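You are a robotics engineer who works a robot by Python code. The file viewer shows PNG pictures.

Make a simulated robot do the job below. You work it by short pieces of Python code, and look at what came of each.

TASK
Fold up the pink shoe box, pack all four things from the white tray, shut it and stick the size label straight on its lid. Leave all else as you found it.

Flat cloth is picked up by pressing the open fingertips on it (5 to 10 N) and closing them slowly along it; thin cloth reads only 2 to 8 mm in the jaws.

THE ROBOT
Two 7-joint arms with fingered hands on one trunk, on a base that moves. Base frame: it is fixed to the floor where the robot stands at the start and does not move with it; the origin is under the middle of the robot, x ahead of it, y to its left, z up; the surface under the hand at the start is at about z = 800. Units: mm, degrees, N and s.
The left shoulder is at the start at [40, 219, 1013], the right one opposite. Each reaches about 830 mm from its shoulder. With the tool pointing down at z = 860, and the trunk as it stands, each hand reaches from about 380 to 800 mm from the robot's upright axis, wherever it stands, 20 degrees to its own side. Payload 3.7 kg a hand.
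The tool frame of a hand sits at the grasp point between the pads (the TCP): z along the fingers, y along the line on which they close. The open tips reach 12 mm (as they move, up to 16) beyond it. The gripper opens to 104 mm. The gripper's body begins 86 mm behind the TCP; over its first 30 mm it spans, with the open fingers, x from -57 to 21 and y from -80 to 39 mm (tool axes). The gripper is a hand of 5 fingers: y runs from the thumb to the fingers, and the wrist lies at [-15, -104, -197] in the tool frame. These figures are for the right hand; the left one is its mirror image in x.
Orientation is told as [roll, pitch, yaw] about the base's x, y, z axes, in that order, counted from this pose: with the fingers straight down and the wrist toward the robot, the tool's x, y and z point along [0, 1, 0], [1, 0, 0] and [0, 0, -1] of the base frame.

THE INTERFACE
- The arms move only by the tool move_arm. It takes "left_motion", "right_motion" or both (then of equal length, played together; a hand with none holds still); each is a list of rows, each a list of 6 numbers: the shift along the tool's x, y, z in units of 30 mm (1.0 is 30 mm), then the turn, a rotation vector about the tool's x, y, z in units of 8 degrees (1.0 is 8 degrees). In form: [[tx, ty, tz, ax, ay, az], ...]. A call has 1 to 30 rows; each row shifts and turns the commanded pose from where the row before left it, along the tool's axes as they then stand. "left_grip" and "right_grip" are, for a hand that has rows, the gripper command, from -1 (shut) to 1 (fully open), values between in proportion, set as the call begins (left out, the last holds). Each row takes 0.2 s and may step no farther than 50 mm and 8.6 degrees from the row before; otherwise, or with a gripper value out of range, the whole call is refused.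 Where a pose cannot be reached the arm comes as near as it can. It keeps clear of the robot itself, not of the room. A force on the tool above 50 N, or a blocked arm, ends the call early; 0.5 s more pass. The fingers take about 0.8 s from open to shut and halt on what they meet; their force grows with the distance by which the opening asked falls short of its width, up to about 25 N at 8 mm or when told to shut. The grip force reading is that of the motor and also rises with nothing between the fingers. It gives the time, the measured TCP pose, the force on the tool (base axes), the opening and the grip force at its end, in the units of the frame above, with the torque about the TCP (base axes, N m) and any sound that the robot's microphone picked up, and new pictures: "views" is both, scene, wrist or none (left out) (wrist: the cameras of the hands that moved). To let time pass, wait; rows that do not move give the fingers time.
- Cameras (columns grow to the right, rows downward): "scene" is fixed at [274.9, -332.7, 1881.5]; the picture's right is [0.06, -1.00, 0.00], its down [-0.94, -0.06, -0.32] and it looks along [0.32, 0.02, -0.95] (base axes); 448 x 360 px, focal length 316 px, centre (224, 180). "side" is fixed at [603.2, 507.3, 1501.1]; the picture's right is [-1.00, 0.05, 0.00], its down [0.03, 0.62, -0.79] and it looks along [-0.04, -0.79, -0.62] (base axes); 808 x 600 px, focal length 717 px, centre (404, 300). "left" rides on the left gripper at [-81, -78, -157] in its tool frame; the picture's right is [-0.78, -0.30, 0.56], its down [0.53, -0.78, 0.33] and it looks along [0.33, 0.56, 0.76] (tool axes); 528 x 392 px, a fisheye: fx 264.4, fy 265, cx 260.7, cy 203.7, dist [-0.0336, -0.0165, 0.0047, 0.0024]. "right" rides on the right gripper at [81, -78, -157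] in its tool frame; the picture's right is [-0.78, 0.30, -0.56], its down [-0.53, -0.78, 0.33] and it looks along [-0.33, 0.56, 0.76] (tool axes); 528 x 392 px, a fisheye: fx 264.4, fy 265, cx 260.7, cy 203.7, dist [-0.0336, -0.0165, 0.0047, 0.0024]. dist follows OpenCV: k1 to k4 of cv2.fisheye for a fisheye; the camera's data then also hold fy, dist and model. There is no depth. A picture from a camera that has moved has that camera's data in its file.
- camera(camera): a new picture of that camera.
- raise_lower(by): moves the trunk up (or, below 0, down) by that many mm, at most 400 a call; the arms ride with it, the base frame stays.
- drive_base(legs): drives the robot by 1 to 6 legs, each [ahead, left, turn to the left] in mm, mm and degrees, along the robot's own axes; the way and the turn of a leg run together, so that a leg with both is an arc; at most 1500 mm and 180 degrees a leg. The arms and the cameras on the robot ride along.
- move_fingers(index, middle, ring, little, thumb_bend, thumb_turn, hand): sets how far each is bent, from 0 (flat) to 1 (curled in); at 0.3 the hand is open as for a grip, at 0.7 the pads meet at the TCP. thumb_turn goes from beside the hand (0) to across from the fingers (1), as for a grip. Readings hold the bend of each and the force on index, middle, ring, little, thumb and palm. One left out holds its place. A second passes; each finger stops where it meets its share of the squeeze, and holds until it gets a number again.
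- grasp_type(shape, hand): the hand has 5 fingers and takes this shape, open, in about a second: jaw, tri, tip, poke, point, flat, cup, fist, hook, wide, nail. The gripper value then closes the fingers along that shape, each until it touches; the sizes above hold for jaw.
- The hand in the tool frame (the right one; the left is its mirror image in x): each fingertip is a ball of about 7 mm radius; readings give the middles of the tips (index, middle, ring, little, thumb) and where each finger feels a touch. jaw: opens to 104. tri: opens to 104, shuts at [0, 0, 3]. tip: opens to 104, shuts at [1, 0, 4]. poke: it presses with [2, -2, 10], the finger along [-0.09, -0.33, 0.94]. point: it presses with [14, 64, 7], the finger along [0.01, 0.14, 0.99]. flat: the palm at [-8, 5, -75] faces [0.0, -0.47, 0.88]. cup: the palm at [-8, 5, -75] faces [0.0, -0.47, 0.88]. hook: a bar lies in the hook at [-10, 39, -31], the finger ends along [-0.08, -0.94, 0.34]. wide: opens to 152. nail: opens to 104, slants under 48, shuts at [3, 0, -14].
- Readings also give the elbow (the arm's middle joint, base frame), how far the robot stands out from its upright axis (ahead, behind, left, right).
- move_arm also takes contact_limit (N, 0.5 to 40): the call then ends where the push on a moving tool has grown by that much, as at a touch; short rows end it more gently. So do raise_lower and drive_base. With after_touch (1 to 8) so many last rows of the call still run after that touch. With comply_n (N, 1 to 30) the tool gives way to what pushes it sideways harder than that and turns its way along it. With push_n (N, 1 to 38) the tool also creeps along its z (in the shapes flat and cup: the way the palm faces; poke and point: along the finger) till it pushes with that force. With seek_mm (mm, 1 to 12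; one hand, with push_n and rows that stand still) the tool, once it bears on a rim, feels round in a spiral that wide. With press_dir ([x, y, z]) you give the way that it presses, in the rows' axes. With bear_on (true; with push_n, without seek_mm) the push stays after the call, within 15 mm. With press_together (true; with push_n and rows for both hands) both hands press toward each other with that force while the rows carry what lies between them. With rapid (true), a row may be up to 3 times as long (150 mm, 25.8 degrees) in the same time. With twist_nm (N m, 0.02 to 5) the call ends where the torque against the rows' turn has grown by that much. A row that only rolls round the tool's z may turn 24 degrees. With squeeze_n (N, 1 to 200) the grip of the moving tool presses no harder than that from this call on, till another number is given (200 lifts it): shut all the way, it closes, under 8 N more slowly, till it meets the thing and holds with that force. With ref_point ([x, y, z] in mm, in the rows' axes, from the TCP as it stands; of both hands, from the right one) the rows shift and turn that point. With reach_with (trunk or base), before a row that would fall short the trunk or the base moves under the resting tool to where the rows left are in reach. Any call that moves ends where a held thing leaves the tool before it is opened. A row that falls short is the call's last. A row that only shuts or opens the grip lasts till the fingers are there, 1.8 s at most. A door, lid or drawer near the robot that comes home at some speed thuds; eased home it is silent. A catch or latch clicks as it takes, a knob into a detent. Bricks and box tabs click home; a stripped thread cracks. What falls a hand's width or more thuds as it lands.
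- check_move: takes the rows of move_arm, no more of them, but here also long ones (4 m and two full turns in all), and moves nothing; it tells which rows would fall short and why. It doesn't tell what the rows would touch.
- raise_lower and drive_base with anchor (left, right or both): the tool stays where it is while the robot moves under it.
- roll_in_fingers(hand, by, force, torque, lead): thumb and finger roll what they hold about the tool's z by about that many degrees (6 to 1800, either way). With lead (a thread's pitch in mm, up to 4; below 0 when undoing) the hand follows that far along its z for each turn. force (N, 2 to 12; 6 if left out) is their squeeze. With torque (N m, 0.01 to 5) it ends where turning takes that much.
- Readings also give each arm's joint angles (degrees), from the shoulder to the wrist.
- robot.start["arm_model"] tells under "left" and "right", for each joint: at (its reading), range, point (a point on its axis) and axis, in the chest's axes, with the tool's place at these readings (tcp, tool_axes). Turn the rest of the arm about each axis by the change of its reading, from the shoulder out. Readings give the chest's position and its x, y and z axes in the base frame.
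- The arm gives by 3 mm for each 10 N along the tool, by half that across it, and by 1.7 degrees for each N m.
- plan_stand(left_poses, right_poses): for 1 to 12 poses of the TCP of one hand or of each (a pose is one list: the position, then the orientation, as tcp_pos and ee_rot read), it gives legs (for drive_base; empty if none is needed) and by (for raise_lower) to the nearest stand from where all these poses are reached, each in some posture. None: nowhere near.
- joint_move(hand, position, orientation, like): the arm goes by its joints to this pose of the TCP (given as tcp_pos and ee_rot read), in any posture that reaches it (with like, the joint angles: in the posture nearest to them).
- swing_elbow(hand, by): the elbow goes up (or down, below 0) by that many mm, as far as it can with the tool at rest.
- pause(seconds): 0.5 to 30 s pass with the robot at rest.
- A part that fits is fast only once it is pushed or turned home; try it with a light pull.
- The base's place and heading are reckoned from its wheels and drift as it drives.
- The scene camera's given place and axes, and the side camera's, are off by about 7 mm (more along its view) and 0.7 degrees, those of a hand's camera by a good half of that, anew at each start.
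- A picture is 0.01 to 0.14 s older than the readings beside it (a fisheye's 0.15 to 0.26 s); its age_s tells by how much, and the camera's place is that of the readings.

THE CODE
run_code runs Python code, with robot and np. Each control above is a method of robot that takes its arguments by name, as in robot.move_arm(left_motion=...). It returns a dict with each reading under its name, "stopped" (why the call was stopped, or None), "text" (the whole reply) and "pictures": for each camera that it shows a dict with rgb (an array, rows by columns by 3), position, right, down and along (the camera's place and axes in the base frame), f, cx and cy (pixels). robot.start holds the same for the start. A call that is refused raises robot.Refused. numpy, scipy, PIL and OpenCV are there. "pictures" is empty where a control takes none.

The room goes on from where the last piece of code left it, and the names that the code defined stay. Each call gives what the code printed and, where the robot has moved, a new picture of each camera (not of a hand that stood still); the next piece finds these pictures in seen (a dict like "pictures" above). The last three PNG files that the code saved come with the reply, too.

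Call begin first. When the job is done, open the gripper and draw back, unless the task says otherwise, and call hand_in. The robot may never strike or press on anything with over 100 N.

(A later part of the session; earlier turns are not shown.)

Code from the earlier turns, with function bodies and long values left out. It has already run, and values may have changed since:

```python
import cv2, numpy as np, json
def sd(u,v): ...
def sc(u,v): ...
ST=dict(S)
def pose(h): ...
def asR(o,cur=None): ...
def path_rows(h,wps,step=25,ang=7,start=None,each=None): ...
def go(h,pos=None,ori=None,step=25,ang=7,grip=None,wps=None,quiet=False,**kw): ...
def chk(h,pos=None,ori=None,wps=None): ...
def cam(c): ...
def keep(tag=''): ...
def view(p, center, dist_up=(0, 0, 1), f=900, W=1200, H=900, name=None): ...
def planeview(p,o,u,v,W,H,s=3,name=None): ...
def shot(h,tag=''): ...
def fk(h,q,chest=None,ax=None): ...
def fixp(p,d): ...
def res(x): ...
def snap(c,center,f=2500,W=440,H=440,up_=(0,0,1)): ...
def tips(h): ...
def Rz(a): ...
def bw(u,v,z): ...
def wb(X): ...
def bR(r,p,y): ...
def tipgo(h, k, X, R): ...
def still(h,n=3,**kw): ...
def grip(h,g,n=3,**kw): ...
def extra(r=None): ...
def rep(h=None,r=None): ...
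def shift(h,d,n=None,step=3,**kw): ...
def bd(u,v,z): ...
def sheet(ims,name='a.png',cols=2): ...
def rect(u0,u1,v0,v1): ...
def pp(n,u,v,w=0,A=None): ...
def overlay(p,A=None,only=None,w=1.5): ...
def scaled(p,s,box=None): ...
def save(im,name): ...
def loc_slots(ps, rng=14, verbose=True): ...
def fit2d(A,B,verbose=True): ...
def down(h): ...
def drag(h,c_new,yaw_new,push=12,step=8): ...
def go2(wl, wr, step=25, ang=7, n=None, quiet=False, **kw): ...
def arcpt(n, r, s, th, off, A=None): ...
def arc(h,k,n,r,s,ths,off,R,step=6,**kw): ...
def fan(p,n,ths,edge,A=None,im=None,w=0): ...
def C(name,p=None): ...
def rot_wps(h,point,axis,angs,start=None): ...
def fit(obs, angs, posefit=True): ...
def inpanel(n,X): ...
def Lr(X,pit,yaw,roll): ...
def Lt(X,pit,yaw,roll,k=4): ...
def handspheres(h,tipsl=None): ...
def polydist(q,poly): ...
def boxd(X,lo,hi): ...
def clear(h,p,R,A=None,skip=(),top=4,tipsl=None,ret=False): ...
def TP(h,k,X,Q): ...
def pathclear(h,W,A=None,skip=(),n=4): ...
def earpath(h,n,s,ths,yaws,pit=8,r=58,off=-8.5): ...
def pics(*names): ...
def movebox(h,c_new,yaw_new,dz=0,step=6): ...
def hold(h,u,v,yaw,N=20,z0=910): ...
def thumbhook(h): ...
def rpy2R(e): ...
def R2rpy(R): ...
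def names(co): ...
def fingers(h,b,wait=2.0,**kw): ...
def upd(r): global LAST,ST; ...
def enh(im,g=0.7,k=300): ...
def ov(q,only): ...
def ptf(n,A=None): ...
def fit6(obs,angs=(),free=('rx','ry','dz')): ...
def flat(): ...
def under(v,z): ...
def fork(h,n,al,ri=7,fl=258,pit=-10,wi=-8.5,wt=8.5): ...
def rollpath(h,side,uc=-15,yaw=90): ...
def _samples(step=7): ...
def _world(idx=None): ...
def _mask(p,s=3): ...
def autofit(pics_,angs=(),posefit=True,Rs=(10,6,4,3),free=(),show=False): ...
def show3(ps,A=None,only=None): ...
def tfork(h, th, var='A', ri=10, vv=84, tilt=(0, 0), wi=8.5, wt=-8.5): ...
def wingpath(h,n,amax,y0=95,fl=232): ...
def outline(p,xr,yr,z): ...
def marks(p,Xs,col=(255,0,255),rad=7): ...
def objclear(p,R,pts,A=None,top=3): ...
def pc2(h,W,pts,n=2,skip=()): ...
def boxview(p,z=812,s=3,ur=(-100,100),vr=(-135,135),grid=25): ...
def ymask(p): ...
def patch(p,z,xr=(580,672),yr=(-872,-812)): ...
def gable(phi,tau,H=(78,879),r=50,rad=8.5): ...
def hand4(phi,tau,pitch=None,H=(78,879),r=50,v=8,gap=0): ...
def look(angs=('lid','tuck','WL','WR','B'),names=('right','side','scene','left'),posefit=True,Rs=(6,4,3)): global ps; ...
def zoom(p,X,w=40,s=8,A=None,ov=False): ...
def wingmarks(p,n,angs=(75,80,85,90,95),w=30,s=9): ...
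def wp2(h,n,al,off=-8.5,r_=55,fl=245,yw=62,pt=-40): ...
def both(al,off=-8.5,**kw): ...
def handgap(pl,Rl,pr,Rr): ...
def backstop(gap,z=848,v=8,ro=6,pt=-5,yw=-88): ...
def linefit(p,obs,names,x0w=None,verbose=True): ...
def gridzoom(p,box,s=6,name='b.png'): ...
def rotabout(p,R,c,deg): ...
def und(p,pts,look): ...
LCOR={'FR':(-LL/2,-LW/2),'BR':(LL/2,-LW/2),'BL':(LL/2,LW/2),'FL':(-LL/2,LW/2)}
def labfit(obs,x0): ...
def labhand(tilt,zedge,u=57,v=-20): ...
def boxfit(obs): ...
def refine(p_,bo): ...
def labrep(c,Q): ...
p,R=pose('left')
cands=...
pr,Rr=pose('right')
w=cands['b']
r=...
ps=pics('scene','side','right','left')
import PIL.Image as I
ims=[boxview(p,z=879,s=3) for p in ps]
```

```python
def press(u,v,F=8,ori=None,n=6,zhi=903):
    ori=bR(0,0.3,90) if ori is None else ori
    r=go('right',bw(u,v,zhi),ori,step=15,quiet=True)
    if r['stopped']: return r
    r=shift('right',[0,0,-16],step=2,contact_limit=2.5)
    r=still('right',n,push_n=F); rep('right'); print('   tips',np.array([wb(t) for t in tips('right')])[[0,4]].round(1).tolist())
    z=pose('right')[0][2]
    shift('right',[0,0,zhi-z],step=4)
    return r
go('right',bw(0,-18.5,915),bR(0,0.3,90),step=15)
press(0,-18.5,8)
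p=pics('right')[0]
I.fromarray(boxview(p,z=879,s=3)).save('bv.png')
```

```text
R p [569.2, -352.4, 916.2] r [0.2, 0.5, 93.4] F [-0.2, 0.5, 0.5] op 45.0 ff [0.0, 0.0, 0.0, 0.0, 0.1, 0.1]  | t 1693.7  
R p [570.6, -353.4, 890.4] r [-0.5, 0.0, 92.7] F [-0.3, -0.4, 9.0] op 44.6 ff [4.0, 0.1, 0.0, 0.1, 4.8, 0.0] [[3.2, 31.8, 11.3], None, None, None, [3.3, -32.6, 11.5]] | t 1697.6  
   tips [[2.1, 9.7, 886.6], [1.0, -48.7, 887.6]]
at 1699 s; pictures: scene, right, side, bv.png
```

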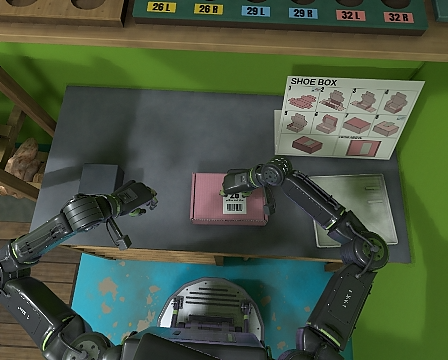

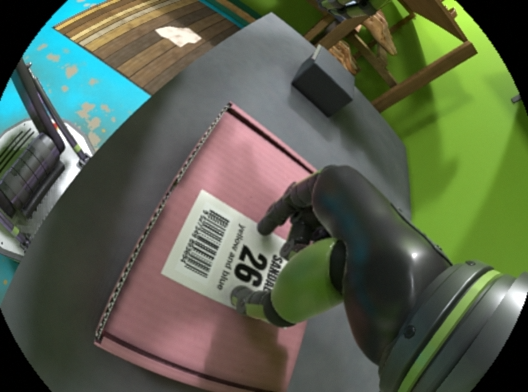

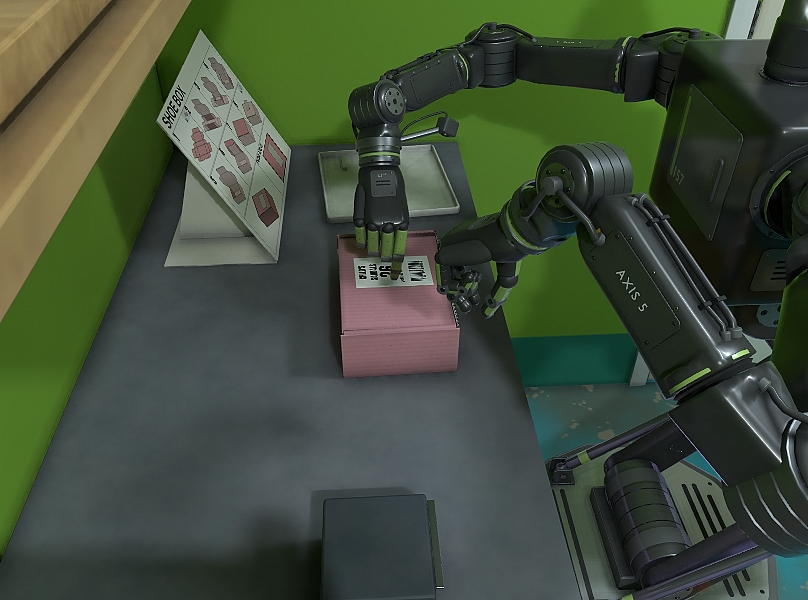

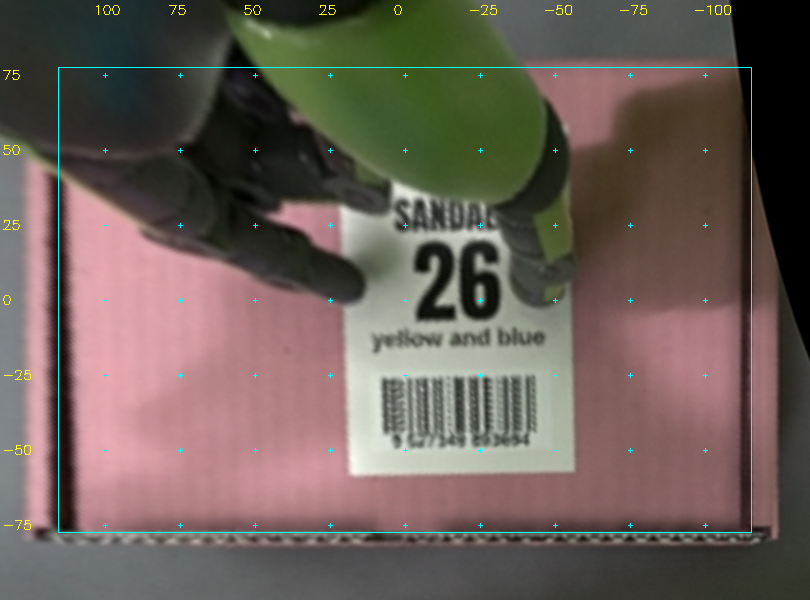

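```python
print('every row' in chk('right',wps=[(bw(-50,-18.5,903),bR(0,0.3,90)),(bw(-50,-18.5,886),bR(0,0.3,90))])['text'])
for u in (-25,-50,24,48):
    r=press(u,-18.0,9)
    if r['stopped']: print('stopped',r['stopped']); break
go('right',bw(30,-18,960),bR(0,0,90),step=15)
p=pics('right')[0]
I.fromarray(boxview(p,z=879,s=3)).save('bv.png')
```

```text
every row is in reach
right fingertips at the last pose, as now bent (base frame): [[517.0, -326.0, 883.0], [528.0, -358.0, 934.0], [545.0, -360.0, 942.0], [556.0, -361.0, 949.0], [521.0, -385.0, 885.0]]
True
R p [544.2, -353.7, 890.1] r [0.2, 0.2, 93.1] F [0.8, -0.3, 7.6] op 44.4 ff [7.8, 0.1, 0.0, 0.0, 0.0, 0.0] [[3.5, 30.8, 12.5], None, None, None, None] | t 1703.8  
   tips [[-25.3, 10.6, 885.6], [-25.2, -47.6, 887.4]]
R p [520.0, -354.9, 888.9] r [-0.1, -0.4, 93.2] F [-1.9, -0.1, 10.5] op 42.7 ff [5.4, 0.1, 0.0, 0.0, 4.2, 0.0] [[3.2, 31.2, 12.1], None, None, None, [3.1, -33.2, 12.2]] | t 1709.7  
   tips [[-49.8, 10.1, 884.9], [-49.5, -47.0, 886.2]]
R p [595.6, -351.5, 892.4] r [-0.1, 0.0, 92.7] F [-0.4, -0.4, 8.6] op 44.6 ff [5.3, 0.0, 0.0, 0.0, 3.5, 0.0] [[2.9, 31.3, 11.9], None, None, None, [4.1, -33.5, 12.4]] | t 1715.8  
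   tips [[25.8, 11.4, 889.4], [24.9, -48.4, 889.6]]
R p [617.3, -349.4, 890.9] r [-0.2, -0.2, 92.8] F [-0.5, -1.3, 8.3] op 43.7 ff [5.9, 0.1, 0.0, 0.0, 2.9, 0.0] [[2.4, 31.3, 12.4], None, None, None, [3.3, -34.1, 12.1]] | t 1721.0  
   tips [[47.5, 12.3, 888.0], [47.9, -47.3, 887.5]]
R p [600.5, -351.2, 959.6] r [-0.2, -0.1, 93.3] F [0.8, 0.1, 0.4] op 44.9 ff [0.0, 0.1, 0.0, 0.0, 0.0, 0.0]  | t 1723.7
at 1724 s; pictures: scene, right, side, bv.png
```

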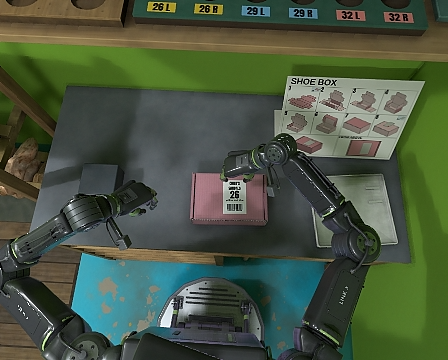

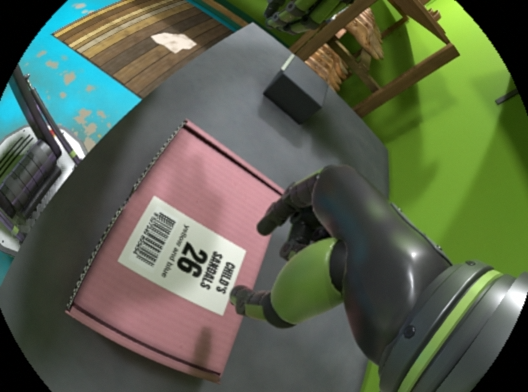

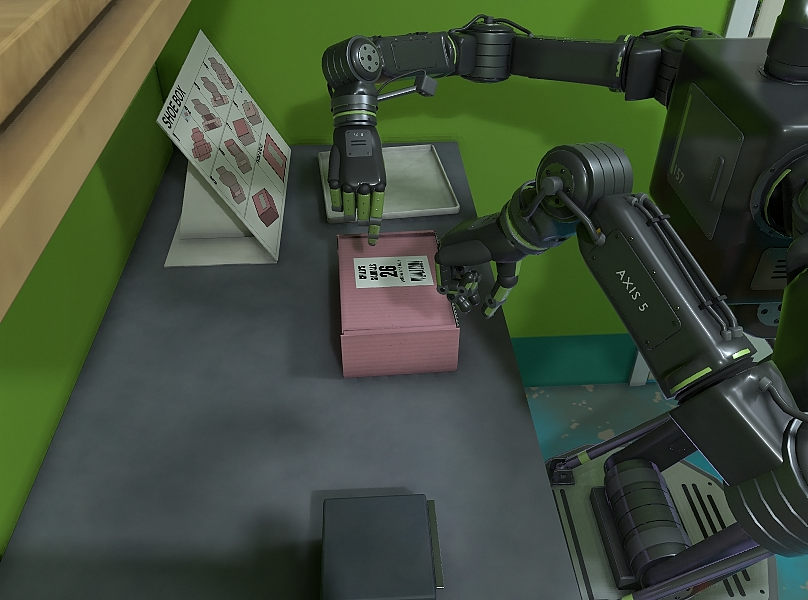

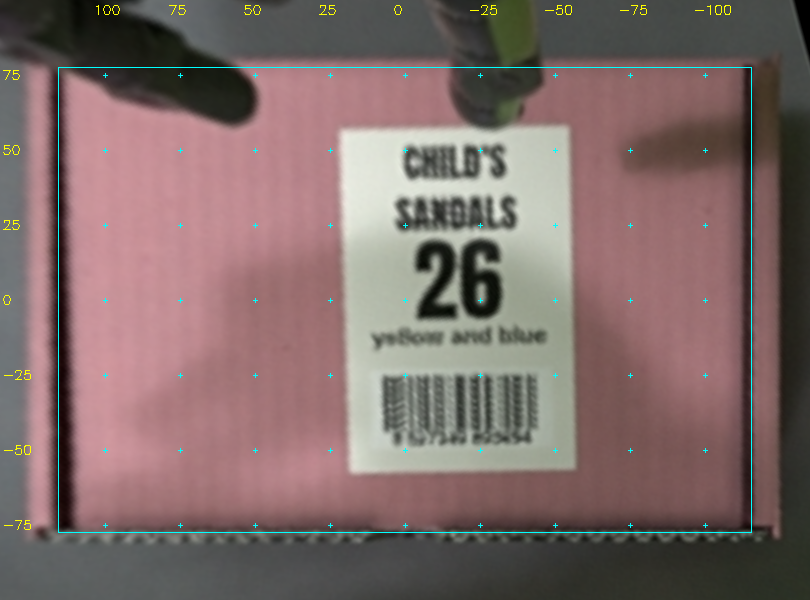

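```python
r=press(-25,-18.0,10,ori=bR(0,-0.6,90))
go('right',bw(-25,-18,912),bR(0,0.3,90),quiet=True)
grip('right',-0.72,5); rep('right'); print(ST['right_fingertips'])
for u in (-48,-24,0,24,47):
    r=press(u,-18.0,9,zhi=904,n=6)
    if r['stopped']: print('stopped',r['stopped']); break
go('right',bw(30,-18,960),bR(0,0,90),step=15)
p=pics('right')[0]; PA=p
I.fromarray(boxview(p,z=879,s=3)).save('bv.png')
```

```text
R p [542.2, -354.0, 889.6] r [0.2, -0.4, 93.0] F [-0.1, -0.8, 10.9] op 44.9 ff [0.5, 0.0, 0.1, 0.0, 9.6, 0.0] [[2.2, 31.5, 12.0], None, None, None, [3.2, -33.9, 11.3]] | t 1729.5  
   tips [[-27.8, 11.7, 886.8], [-27.2, -47.9, 886.1]]
R p [544.9, -354.1, 913.0] r [0.3, -0.1, 92.9] F [0.2, 0.1, 0.3] op 15.4 ff [0.1, 0.0, 0.1, 0.0, 0.0, 0.1]  | t 1733.4  
[[1.2, 12.4, 3.6], [-8.6, -3.2, -46.5], [-24.8, -7.2, -54.9], [-35.9, -7.6, -61.3], [0.0, -14.7, 2.6]]
R p [521.9, -355.0, 890.4] r [-0.4, 0.1, 92.8] F [-0.5, -0.9, 8.0] op 14.8 ff [7.2, 0.0, 0.0, 0.0, 1.1, 0.1] [[2.9, 14.9, 11.6], None, None, None, [4.3, -18.3, 11.8]] | t 1738.0  
   tips [[-47.7, -3.3, 886.8], [-47.6, -32.6, 887.8]]
R p [546.4, -354.6, 888.2] r [-0.2, 0.2, 93.4] F [0.0, -0.7, 6.1] op 13.6 ff [3.2, 0.0, 0.0, 0.1, 4.9, 0.1] [[3.6, 4.9, 6.8], None, None, None, [3.7, -6.4, 7.8]] | t 1743.8  
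   tips [[-25.0, -13.0, 885.6], [-23.7, -25.9, 887.0]]
R p [567.4, -352.2, 889.8] r [-0.2, 0.4, 92.8] F [-0.5, -0.8, 9.8] op 14.9 ff [3.7, 0.0, 0.0, 0.1, 5.5, 0.0] [[3.4, 15.9, 12.0], None, None, None, [2.6, -17.8, 12.3]] | t 1749.2  
   tips [[-2.0, -3.6, 885.6], [-2.9, -32.5, 888.1]]
R p [592.9, -351.6, 892.2] r [-0.1, -0.1, 93.5] F [-0.1, -1.6, 9.5] op 13.3 ff [1.4, 0.1, 0.0, 0.1, 7.9, 0.1] [[3.2, 16.2, 11.9], None, None, None, [4.2, -18.2, 12.1]] | t 1754.7  
   tips [[23.3, -4.3, 888.1], [23.9, -33.2, 889.0]]
R p [617.8, -350.0, 891.7] r [-0.2, 0.2, 92.9] F [0.8, 0.3, 9.7] op 13.2 ff [5.9, 0.1, 0.0, 0.0, 3.1, 0.0] [[4.3, 14.9, 11.8], None, None, None, [4.6, -18.4, 12.2]] | t 1760.2  
   tips [[47.3, -4.6, 887.5], [48.7, -32.9, 888.6]]
R p [598.2, -352.6, 959.7] r [-0.2, 0.2, 92.9] F [0.9, 0.6, -0.4] op 14.5 ff [0.1, 0.0, 0.1, 0.0, 0.1, 0.0]  | t 1762.9
at 1763 s; pictures: scene, right, side, bv.png
```

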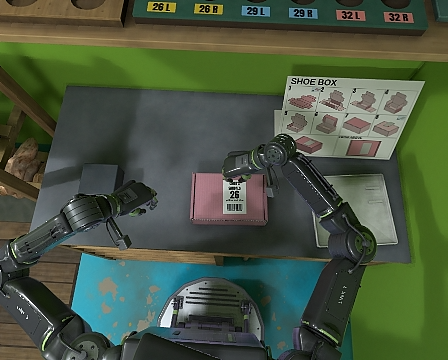

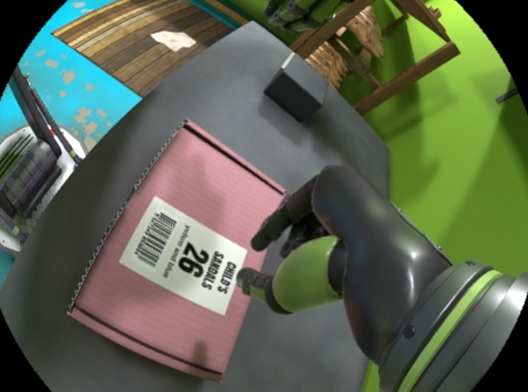

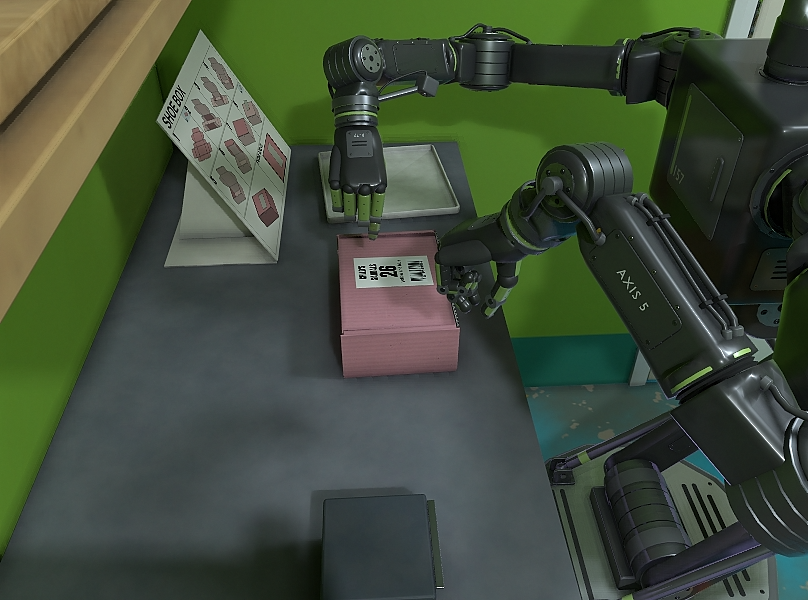

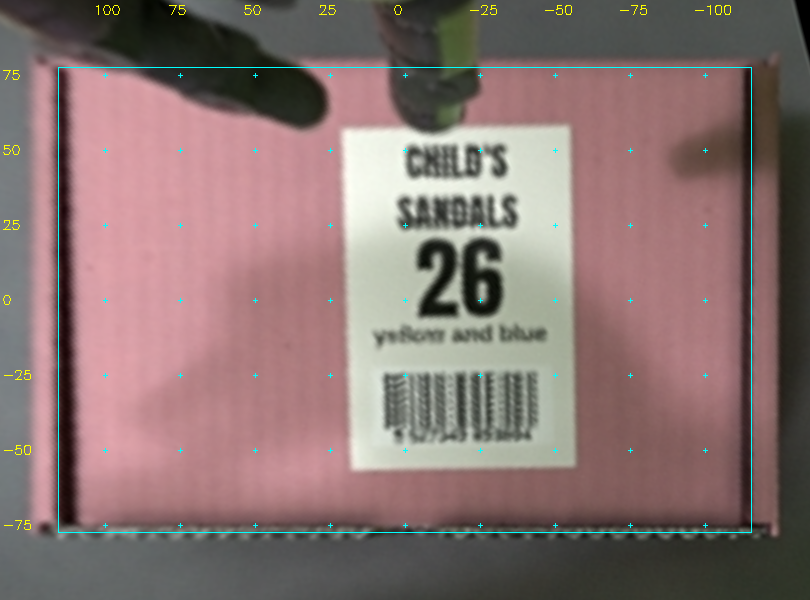

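```python
go('right',bw(0,-16,902),bR(0,0.2,90),step=15,quiet=True)
shift('right',[0,0,-14],step=2,contact_limit=1.5); 
still('right',4,push_n=2.5); rep('right')
for i in range(3):
    shift('right',bd(0,-2,0),n=3,push_n=2.5); rep('right')
shift('right',[0,0,14],step=3)
go('right',bw(30,-18,960),bR(0,0,90),step=15)
PB=pics('right')[0]
I.fromarray(np.hstack([boxview(PA,z=879,s=3),boxview(PB,z=879,s=3)])).save('bv.png')
```

```text
R p [571.6, -349.8, 892.0] r [0.4, 0.2, 92.9] F [0.4, 1.2, 3.3] op 12.0 ff [2.8, 0.0, 0.0, 0.1, 0.6, 0.0] [[3.6, 16.0, 13.9], None, None, None, [2.5, -18.0, 12.6]] | t 1767.8  
R p [570.6, -353.0, 891.5] r [0.4, 0.2, 92.9] F [-0.1, -0.5, 2.6] op 14.2 ff [2.3, 0.0, 0.0, 0.1, 0.0, 0.0] [[3.0, 17.0, 13.5], None, None, None, None] | t 1768.8  
R p [569.9, -355.5, 891.0] r [0.5, 0.3, 92.9] F [0.3, 0.1, 2.5] op 15.0 ff [0.0, 0.1, 0.0, 0.0, 2.2, 0.0] [None, None, None, None, [2.2, -18.8, 12.3]] | t 1769.9  
R p [569.8, -357.2, 892.2] r [0.4, 0.3, 92.9] F [-1.5, -0.1, 1.5] op 13.6 ff [2.2, 0.1, 0.0, 0.1, 0.0, 0.1] [[2.8, 15.8, 12.8], None, None, None, None] | t 1770.9  
R p [600.2, -348.4, 960.0] r [0.1, 0.3, 93.0] F [0.2, -0.5, -0.4] op 12.6 ff [0.0, 0.0, 0.1, 0.0, 0.0, 0.0]  | t 1773.6
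at 1774 s; pictures: scene, right, side, bv.png
```

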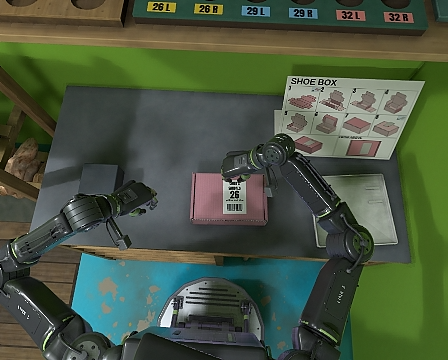

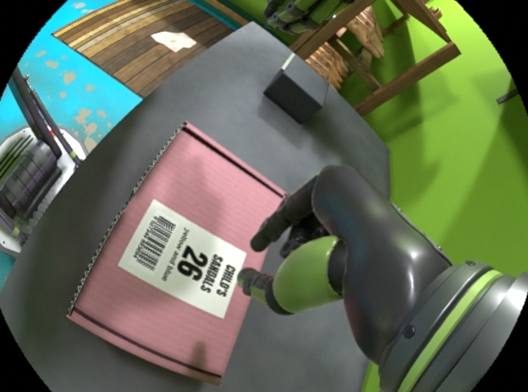

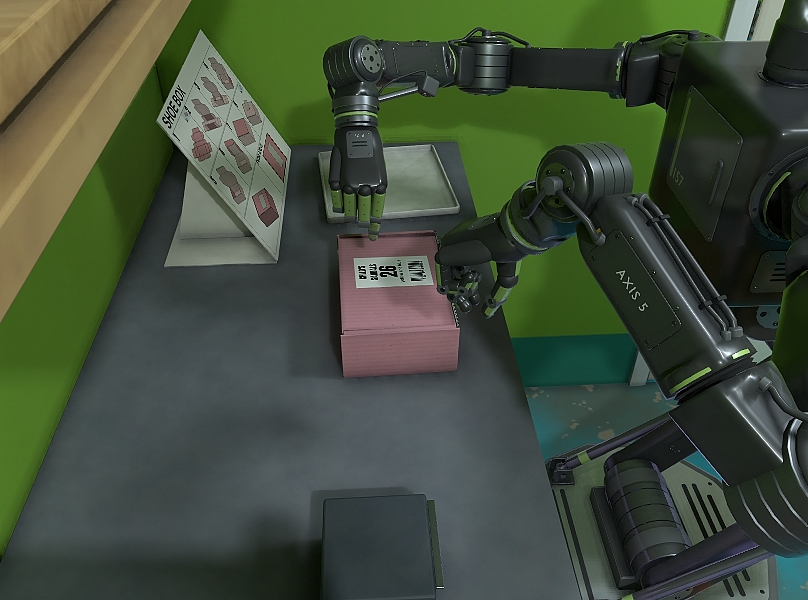

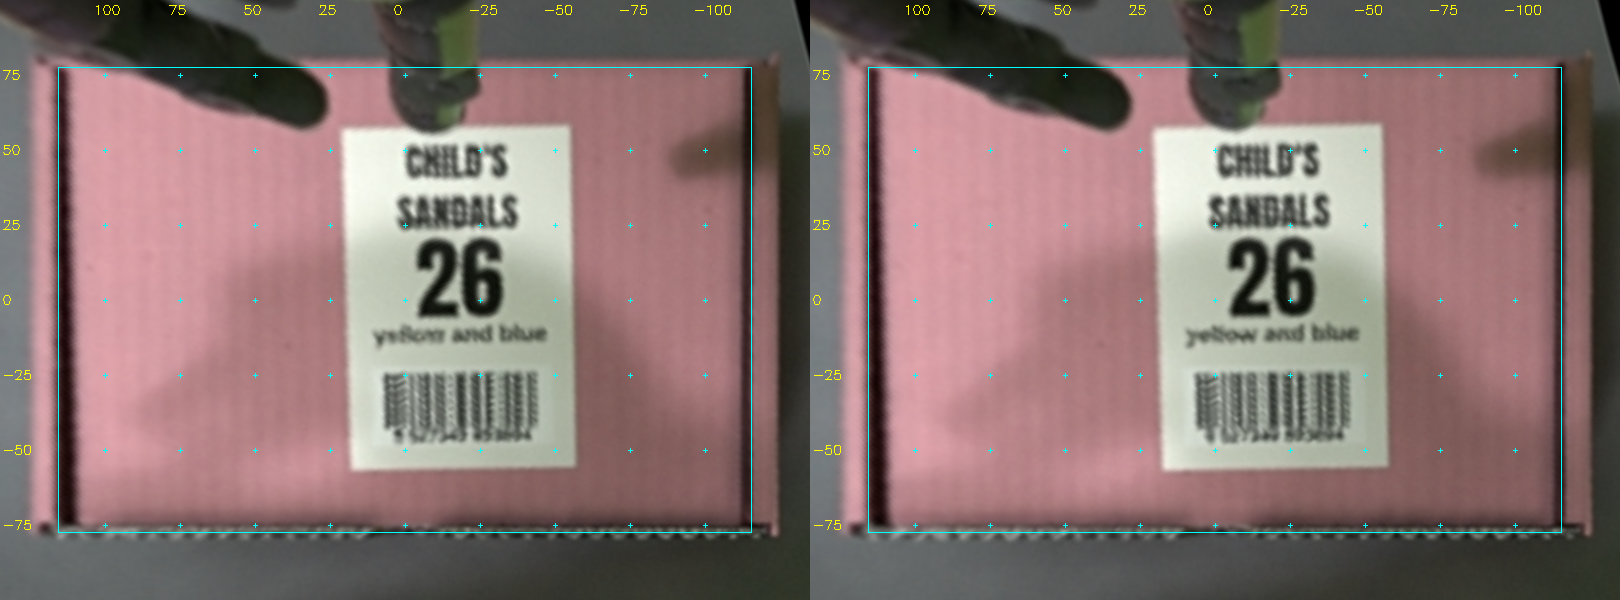

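```python
def wipe(u0,u1,v,F=5):
    go('right',bw(u0,v,902),bR(0,0.2,90),step=15,quiet=True)
    shift('right',[0,0,-15],step=2,contact_limit=2)
    still('right',3,push_n=F)
    r=shift('right',bd(u1-u0,0,0),step=4,push_n=F); rep('right'); print('   ',wb(pose('right')[0]).round(1))
    shift('right',[0,0,13],step=4)
    return r
wipe(0,-25,-18)
go('right',bw(30,-18,960),bR(0,0,90),step=15)
PC=pics('right')[0]
I.fromarray(np.hstack([boxview(PB,z=879,s=3),boxview(PC,z=879,s=3)])).save('bv.png')
```

```text
R p [543.9, -354.2, 891.7] r [-0.1, -0.4, 92.9] F [1.0, 0.1, 3.9] op 15.8 ff [3.5, 0.0, 0.0, 0.0, 0.8, 0.0] [[3.0, 16.1, 12.2], None, None, None, [3.4, -19.8, 12.1]] | t 1780.1  
    [-25.5 -18.2 891.7]
R p [598.8, -350.5, 959.5] r [0.1, -0.2, 93.1] F [0.0, 0.1, -0.2] op 14.7 ff [0.0, 0.0, 0.0, 0.0, 0.0, 0.1]  | t 1782.9
at 1783 s; pictures: scene, side, bv.png
```

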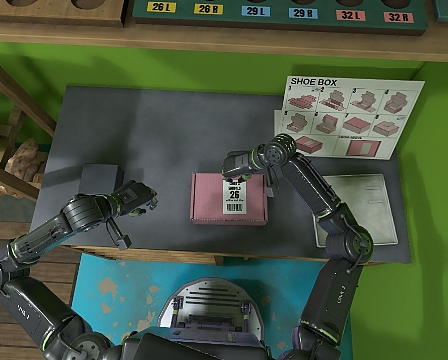

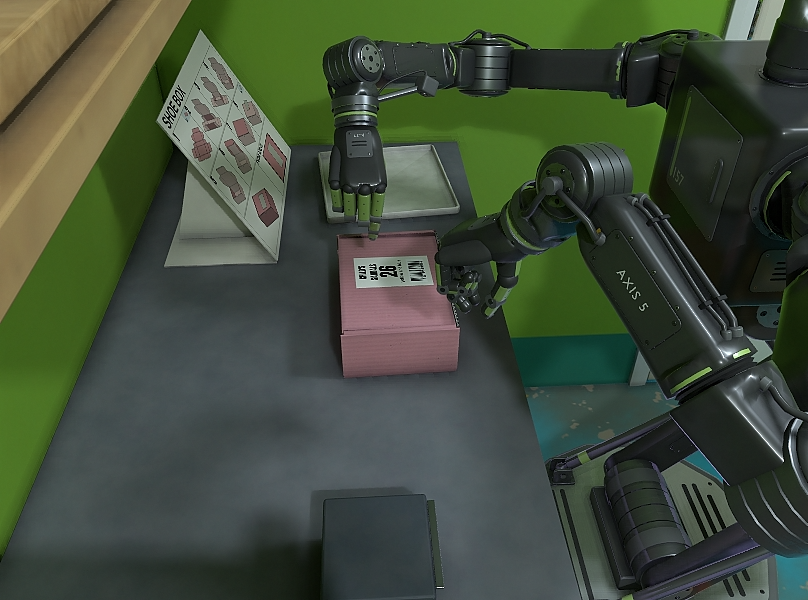

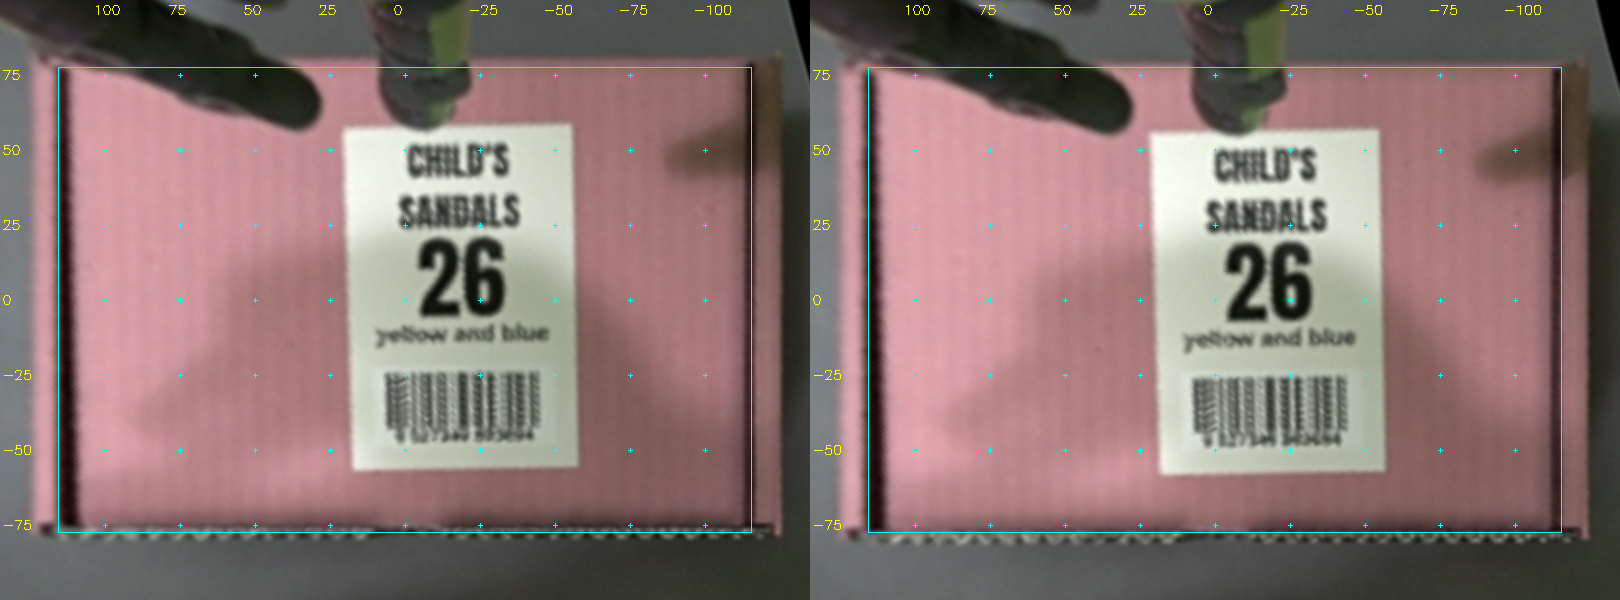

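```python
for g in (-0.72,-0.15,-1.0):
    go('right',bw(0,-18,910),bR(0,0.2,90),step=15,quiet=True)
    grip('right',g,5)
    for u1 in (-49,49):
        r=wipe(0,u1,-18,F=7)
        if r['stopped']: print(r['stopped']); break
go('right',bw(30,-18,960),bR(0,0,90),step=15)
grip('right',0.6,5)
PD=pics('right')[0]
I.fromarray(np.hstack([boxview(PC,z=879,s=3),boxview(PD,z=879,s=3)])).save('bv.png')
```

```text
R p [522.5, -356.4, 888.9] r [-0.2, 0.0, 92.6] F [1.4, 0.4, 6.7] op 15.7 ff [6.1, 0.1, 0.0, 0.1, 0.0, 0.1] [[2.8, 16.5, 11.5], None, None, None, None] | t 1792.3  
    [-47.  -19.3 888.9]
R p [619.0, -349.4, 892.8] r [0.2, -0.2, 93.2] F [-2.0, 0.8, 5.1] op 16.4 ff [5.3, 0.0, 0.0, 0.0, 0.0, 0.0] [[3.7, 15.8, 11.9], None, None, None, None] | t 1801.0  
    [ 49.7 -17.4 892.8]
R p [520.2, -353.3, 888.9] r [-0.1, 0.0, 92.8] F [1.6, 0.3, 6.6] op 38.3 ff [4.4, 0.0, 0.0, 0.0, 1.9, 0.1] [[3.0, 26.0, 11.7], None, None, None, [2.1, -25.8, 11.0]] | t 1811.7  
    [-49.2 -16.1 888.9]
R p [616.2, -348.0, 893.3] r [0.3, -0.1, 93.2] F [-2.7, -0.7, 7.0] op 42.2 ff [7.7, 0.0, 0.1, 0.0, 0.0, 0.1] [[2.8, 30.7, 13.4], None, None, None, None] | t 1820.2  
    [ 47.  -15.8 893.3]
R p [519.5, -355.0, 888.1] r [-0.3, 0.0, 92.9] F [1.6, 0.9, 5.0] op 0.0 ff [0.0, 0.0, 0.1, 0.0, 0.0, 0.0]  | t 1832.5  
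    [-49.9 -17.7 888.1]
R p [617.1, -347.5, 888.8] r [0.0, 0.2, 93.1] F [-2.7, -0.6, 7.0] op 0.0 ff [0.0, 0.0, 0.1, 0.0, 0.0, 0.0]  | t 1840.8  
    [ 47.9 -15.4 888.8]
R p [598.2, -353.2, 961.7] r [0.0, -0.2, 92.9] F [-0.2, 1.0, 0.2] op 0.0 ff [0.0, 0.1, 0.0, 0.0, 0.0, 0.0]  | t 1843.4
at 1846 s; pictures: scene, right, side, bv.png
```

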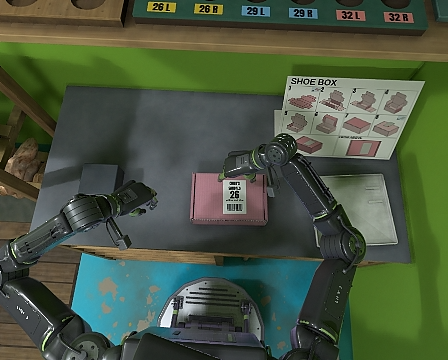

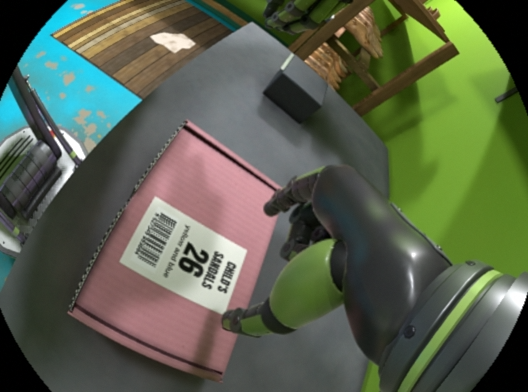

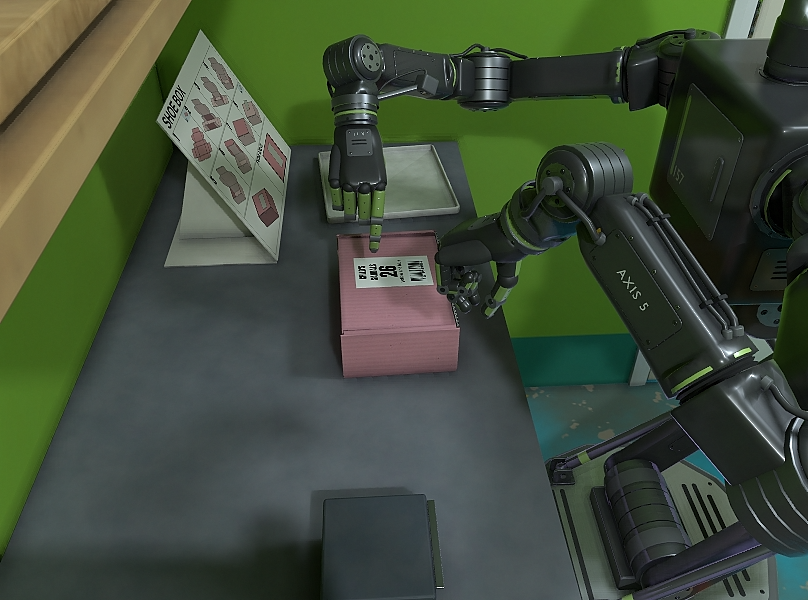

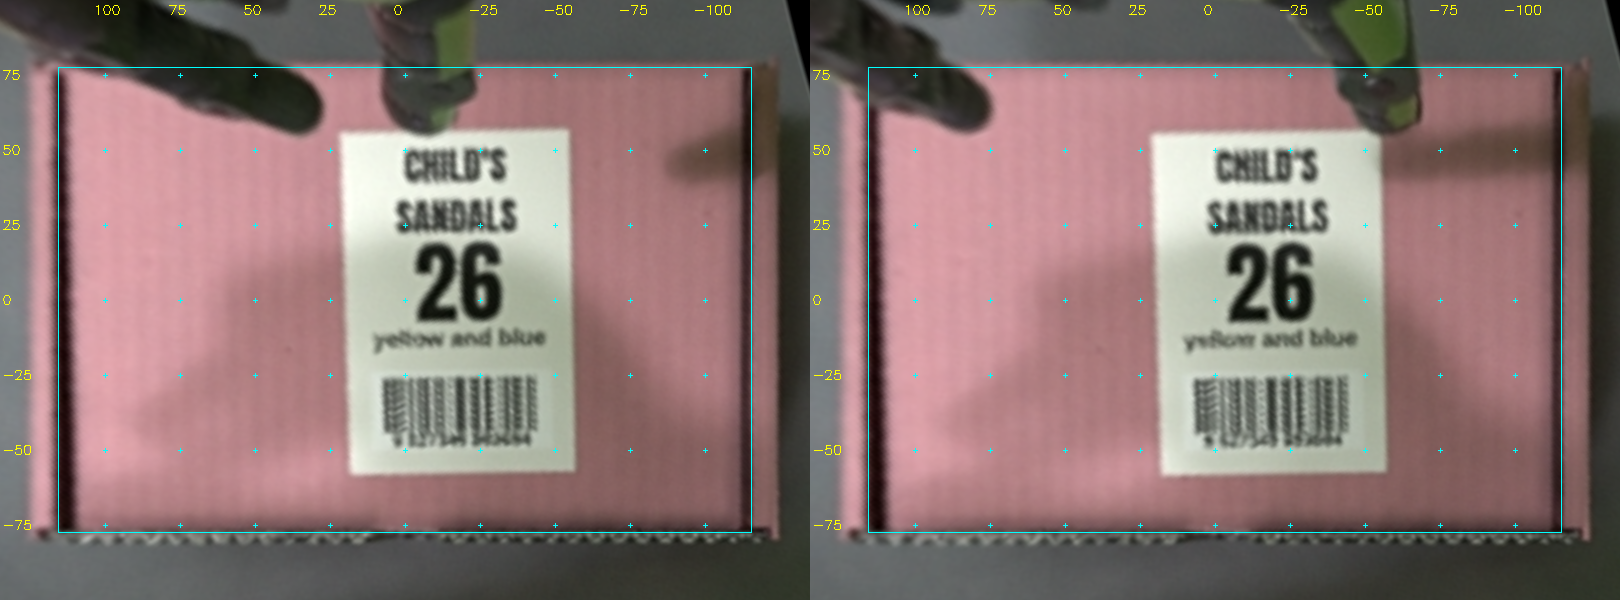

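```python
w=[(bw(10,-40,1020),bR(0,0,85)),(bw(-60,-130,1045),bR(0,0,45)),(bw(-110,-170,1040),bR(0,0,20))]
ok='every row' in chk('right',wps=w)['text']
if ok:
    go('right',wps=w,step=20,ang=6)
    upd(robot.grasp_type(shape='jaw',hand='right'))
    grip('right',1,5)
w=[(np.array([470,60,1040.]),rpy2R([0,0,-20]))]
ok='every row' in chk('left',wps=w)['text']
if ok:
    go('left',wps=w,step=20,ang=6)
    upd(robot.grasp_type(shape='jaw',hand='left'))
    grip('left',1,5)
rep()
sc,sd,pr_,pl_=pics('scene','side','right','left')
s0=robot.start['pictures']; print(s0.keys())
a=np.hstack([cv2.resize(s0['scene']['rgb'],None,fx=2,fy=2,interpolation=cv2.INTER_CUBIC),cv2.resize(sc['rgb'],None,fx=2,fy=2,interpolation=cv2.INTER_CUBIC)])
I.fromarray(a).save('cmp_scene.png')
if 'side' in s0: I.fromarray(np.hstack([s0['side']['rgb'],sd['rgb']])).save('cmp_side.png')
```

```text
every row is in reach
right fingertips at the last pose, as now bent (base frame): [[513.0, -491.0, 1035.0], [468.0, -519.0, 1086.0], [472.0, -535.0, 1094.0], [475.0, -546.0, 1101.0], [424.0, -529.0, 1036.0]]
R p [469.1, -510.0, 1040.6] r [-0.3, 0.0, 23.3] F [0.6, -0.2, 0.2] op 82.4 ff [0.1, 0.1, 0.1, 0.0, 0.0, 0.1]  | t 1850.2  
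every row is in reach
left fingertips at the last pose, as now bent (base frame): [[477.0, 50.0, 1037.0], [482.0, 66.0, 1038.0], [471.0, 87.0, 1096.0], [474.0, 99.0, 1103.0], [458.0, 65.0, 1038.0]]
L p [469.6, 58.6, 1040.2] r [-0.4, 0.1, -20.1] F [-0.6, 0.3, 0.1] op 9.1 ff [0.0, 0.0, 0.1, 0.1, 0.0, 0.0]  | t 1854.5  
L p [468.9, 59.2, 1039.8] r [-0.4, 0.1, -20.1] F [-0.3, -0.1, -0.6] op 96.3 ff [0.0, 0.0, 0.1, 0.0, 0.1, 0.1]  | R p [467.1, -508.8, 1041.2] r [-0.3, 0.0, 23.4] F [-0.2, 0.1, 0.2] op 103.8 ff [0.0, 0.0, 0.0, 0.0, 0.0, 0.0]  | t 1856.5  
dict_keys(['scene', 'right', 'left', 'side'])
at 1858 s; pictures: scene, right, left, side, cmp_scene.png, cmp_side.png
```

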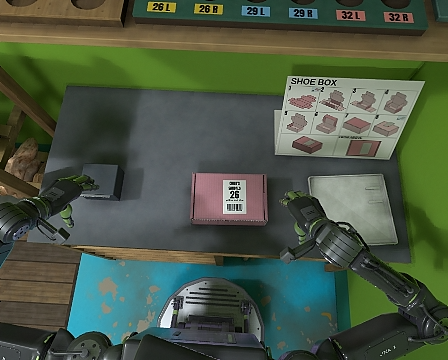

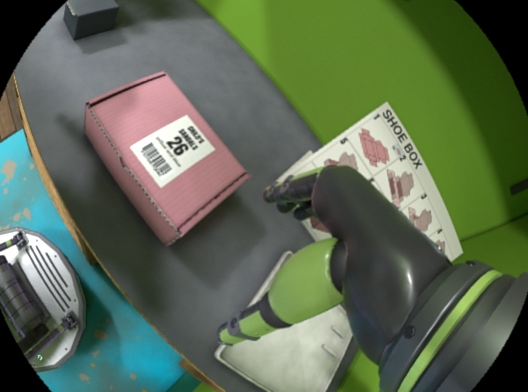

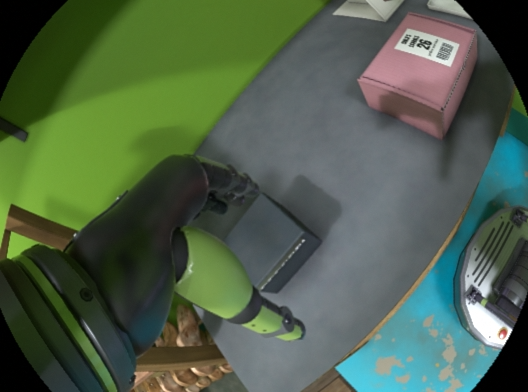

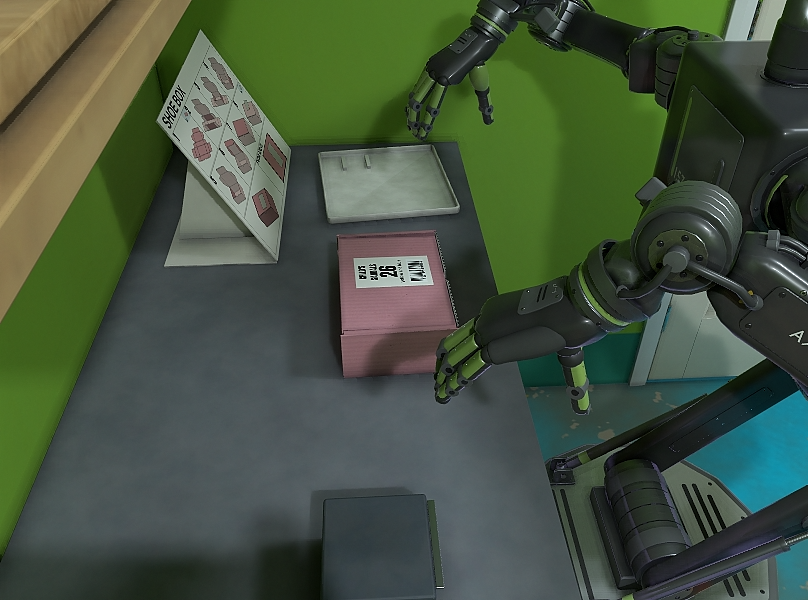

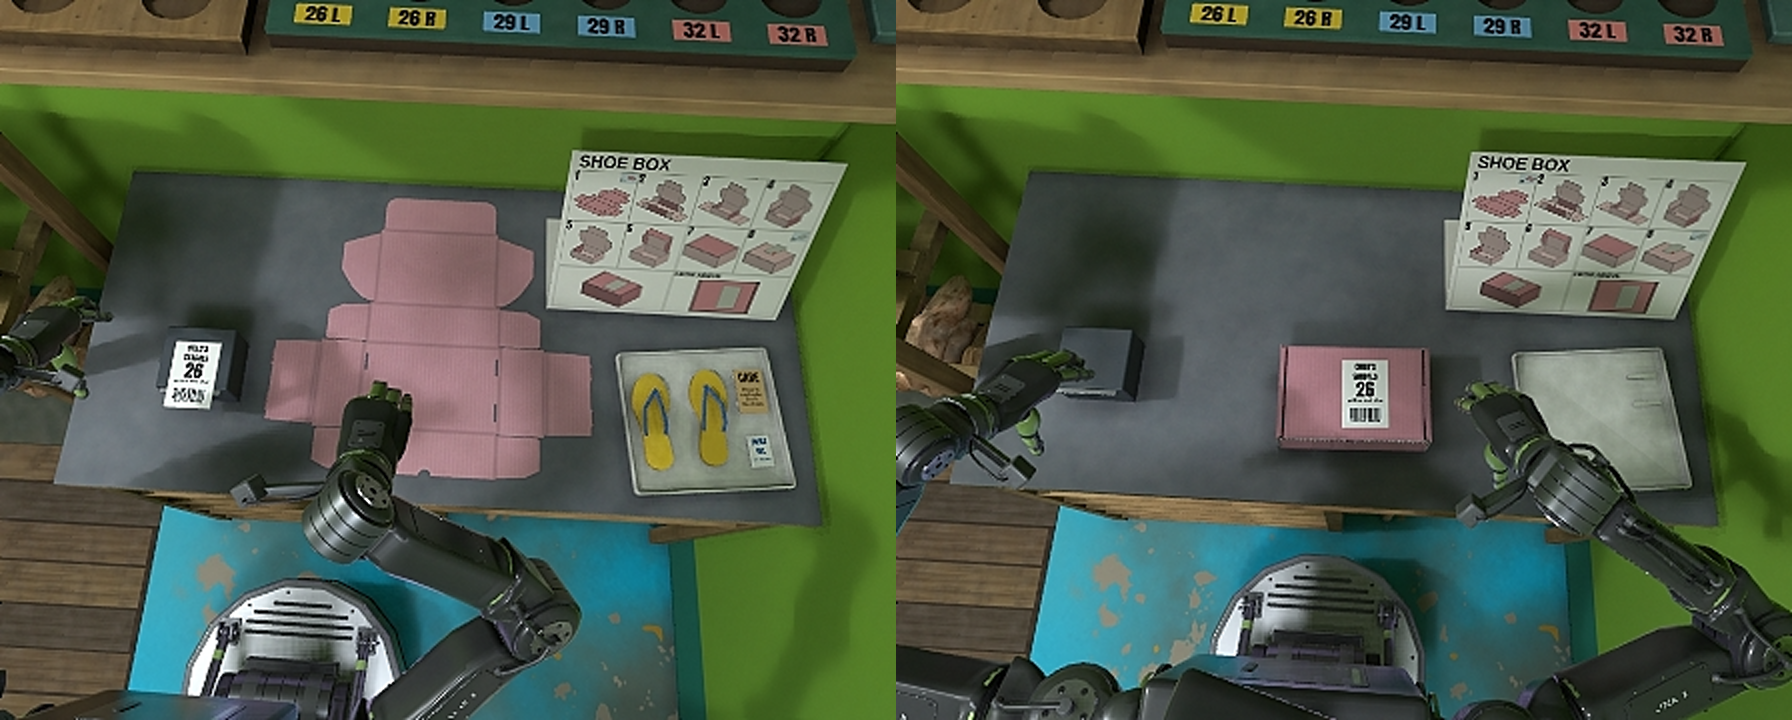

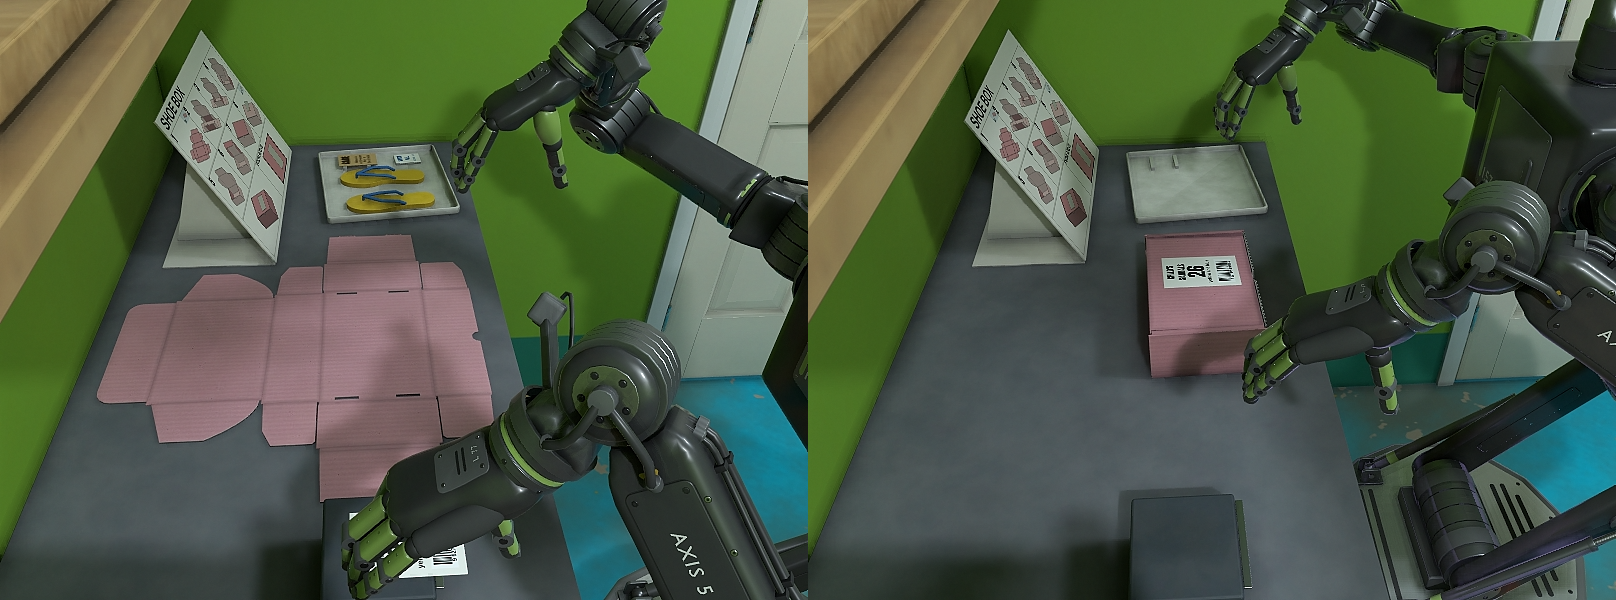

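```python
upd(robot.pause(seconds=15))
sc2,sd2,pr2,pl2=pics('scene','side','right','left')
def crop(p,b,s): return cv2.resize(p['rgb'][b[1]:b[3],b[0]:b[2]],None,fx=s,fy=s,interpolation=cv2.INTER_CUBIC)
a=crop(pr2,(70,60,270,260),4); b=crop(pl2,(340,0,500,160),5)
I.fromarray(np.hstack([a,b])).save('final.png')
I.fromarray(np.hstack([boxview(sc2,z=879),boxview(sd2,z=879)])).save('bv.png')
d=np.abs(sd2['rgb'][225:330,330:465].astype(float)-sd['rgb'][225:330,330:465].astype(float)); print('side diff',d.mean().round(2))
rep()
```

```text
side diff 0.78
L p [468.9, 59.2, 1039.8] r [-0.4, 0.1, -20.1] F [-0.9, -0.7, 0.0] op 96.3 ff [0.0, 0.1, 0.1, 0.1, 0.0, 0.0]  | R p [467.1, -508.8, 1041.2] r [-0.3, 0.0, 23.4] F [0.9, -1.1, -0.1] op 103.8 ff [0.0, 0.1, 0.0, 0.0, 0.0, 0.0]  | t 1875.4
at 1876 s; pictures: scene, side, final.png, bv.png
```

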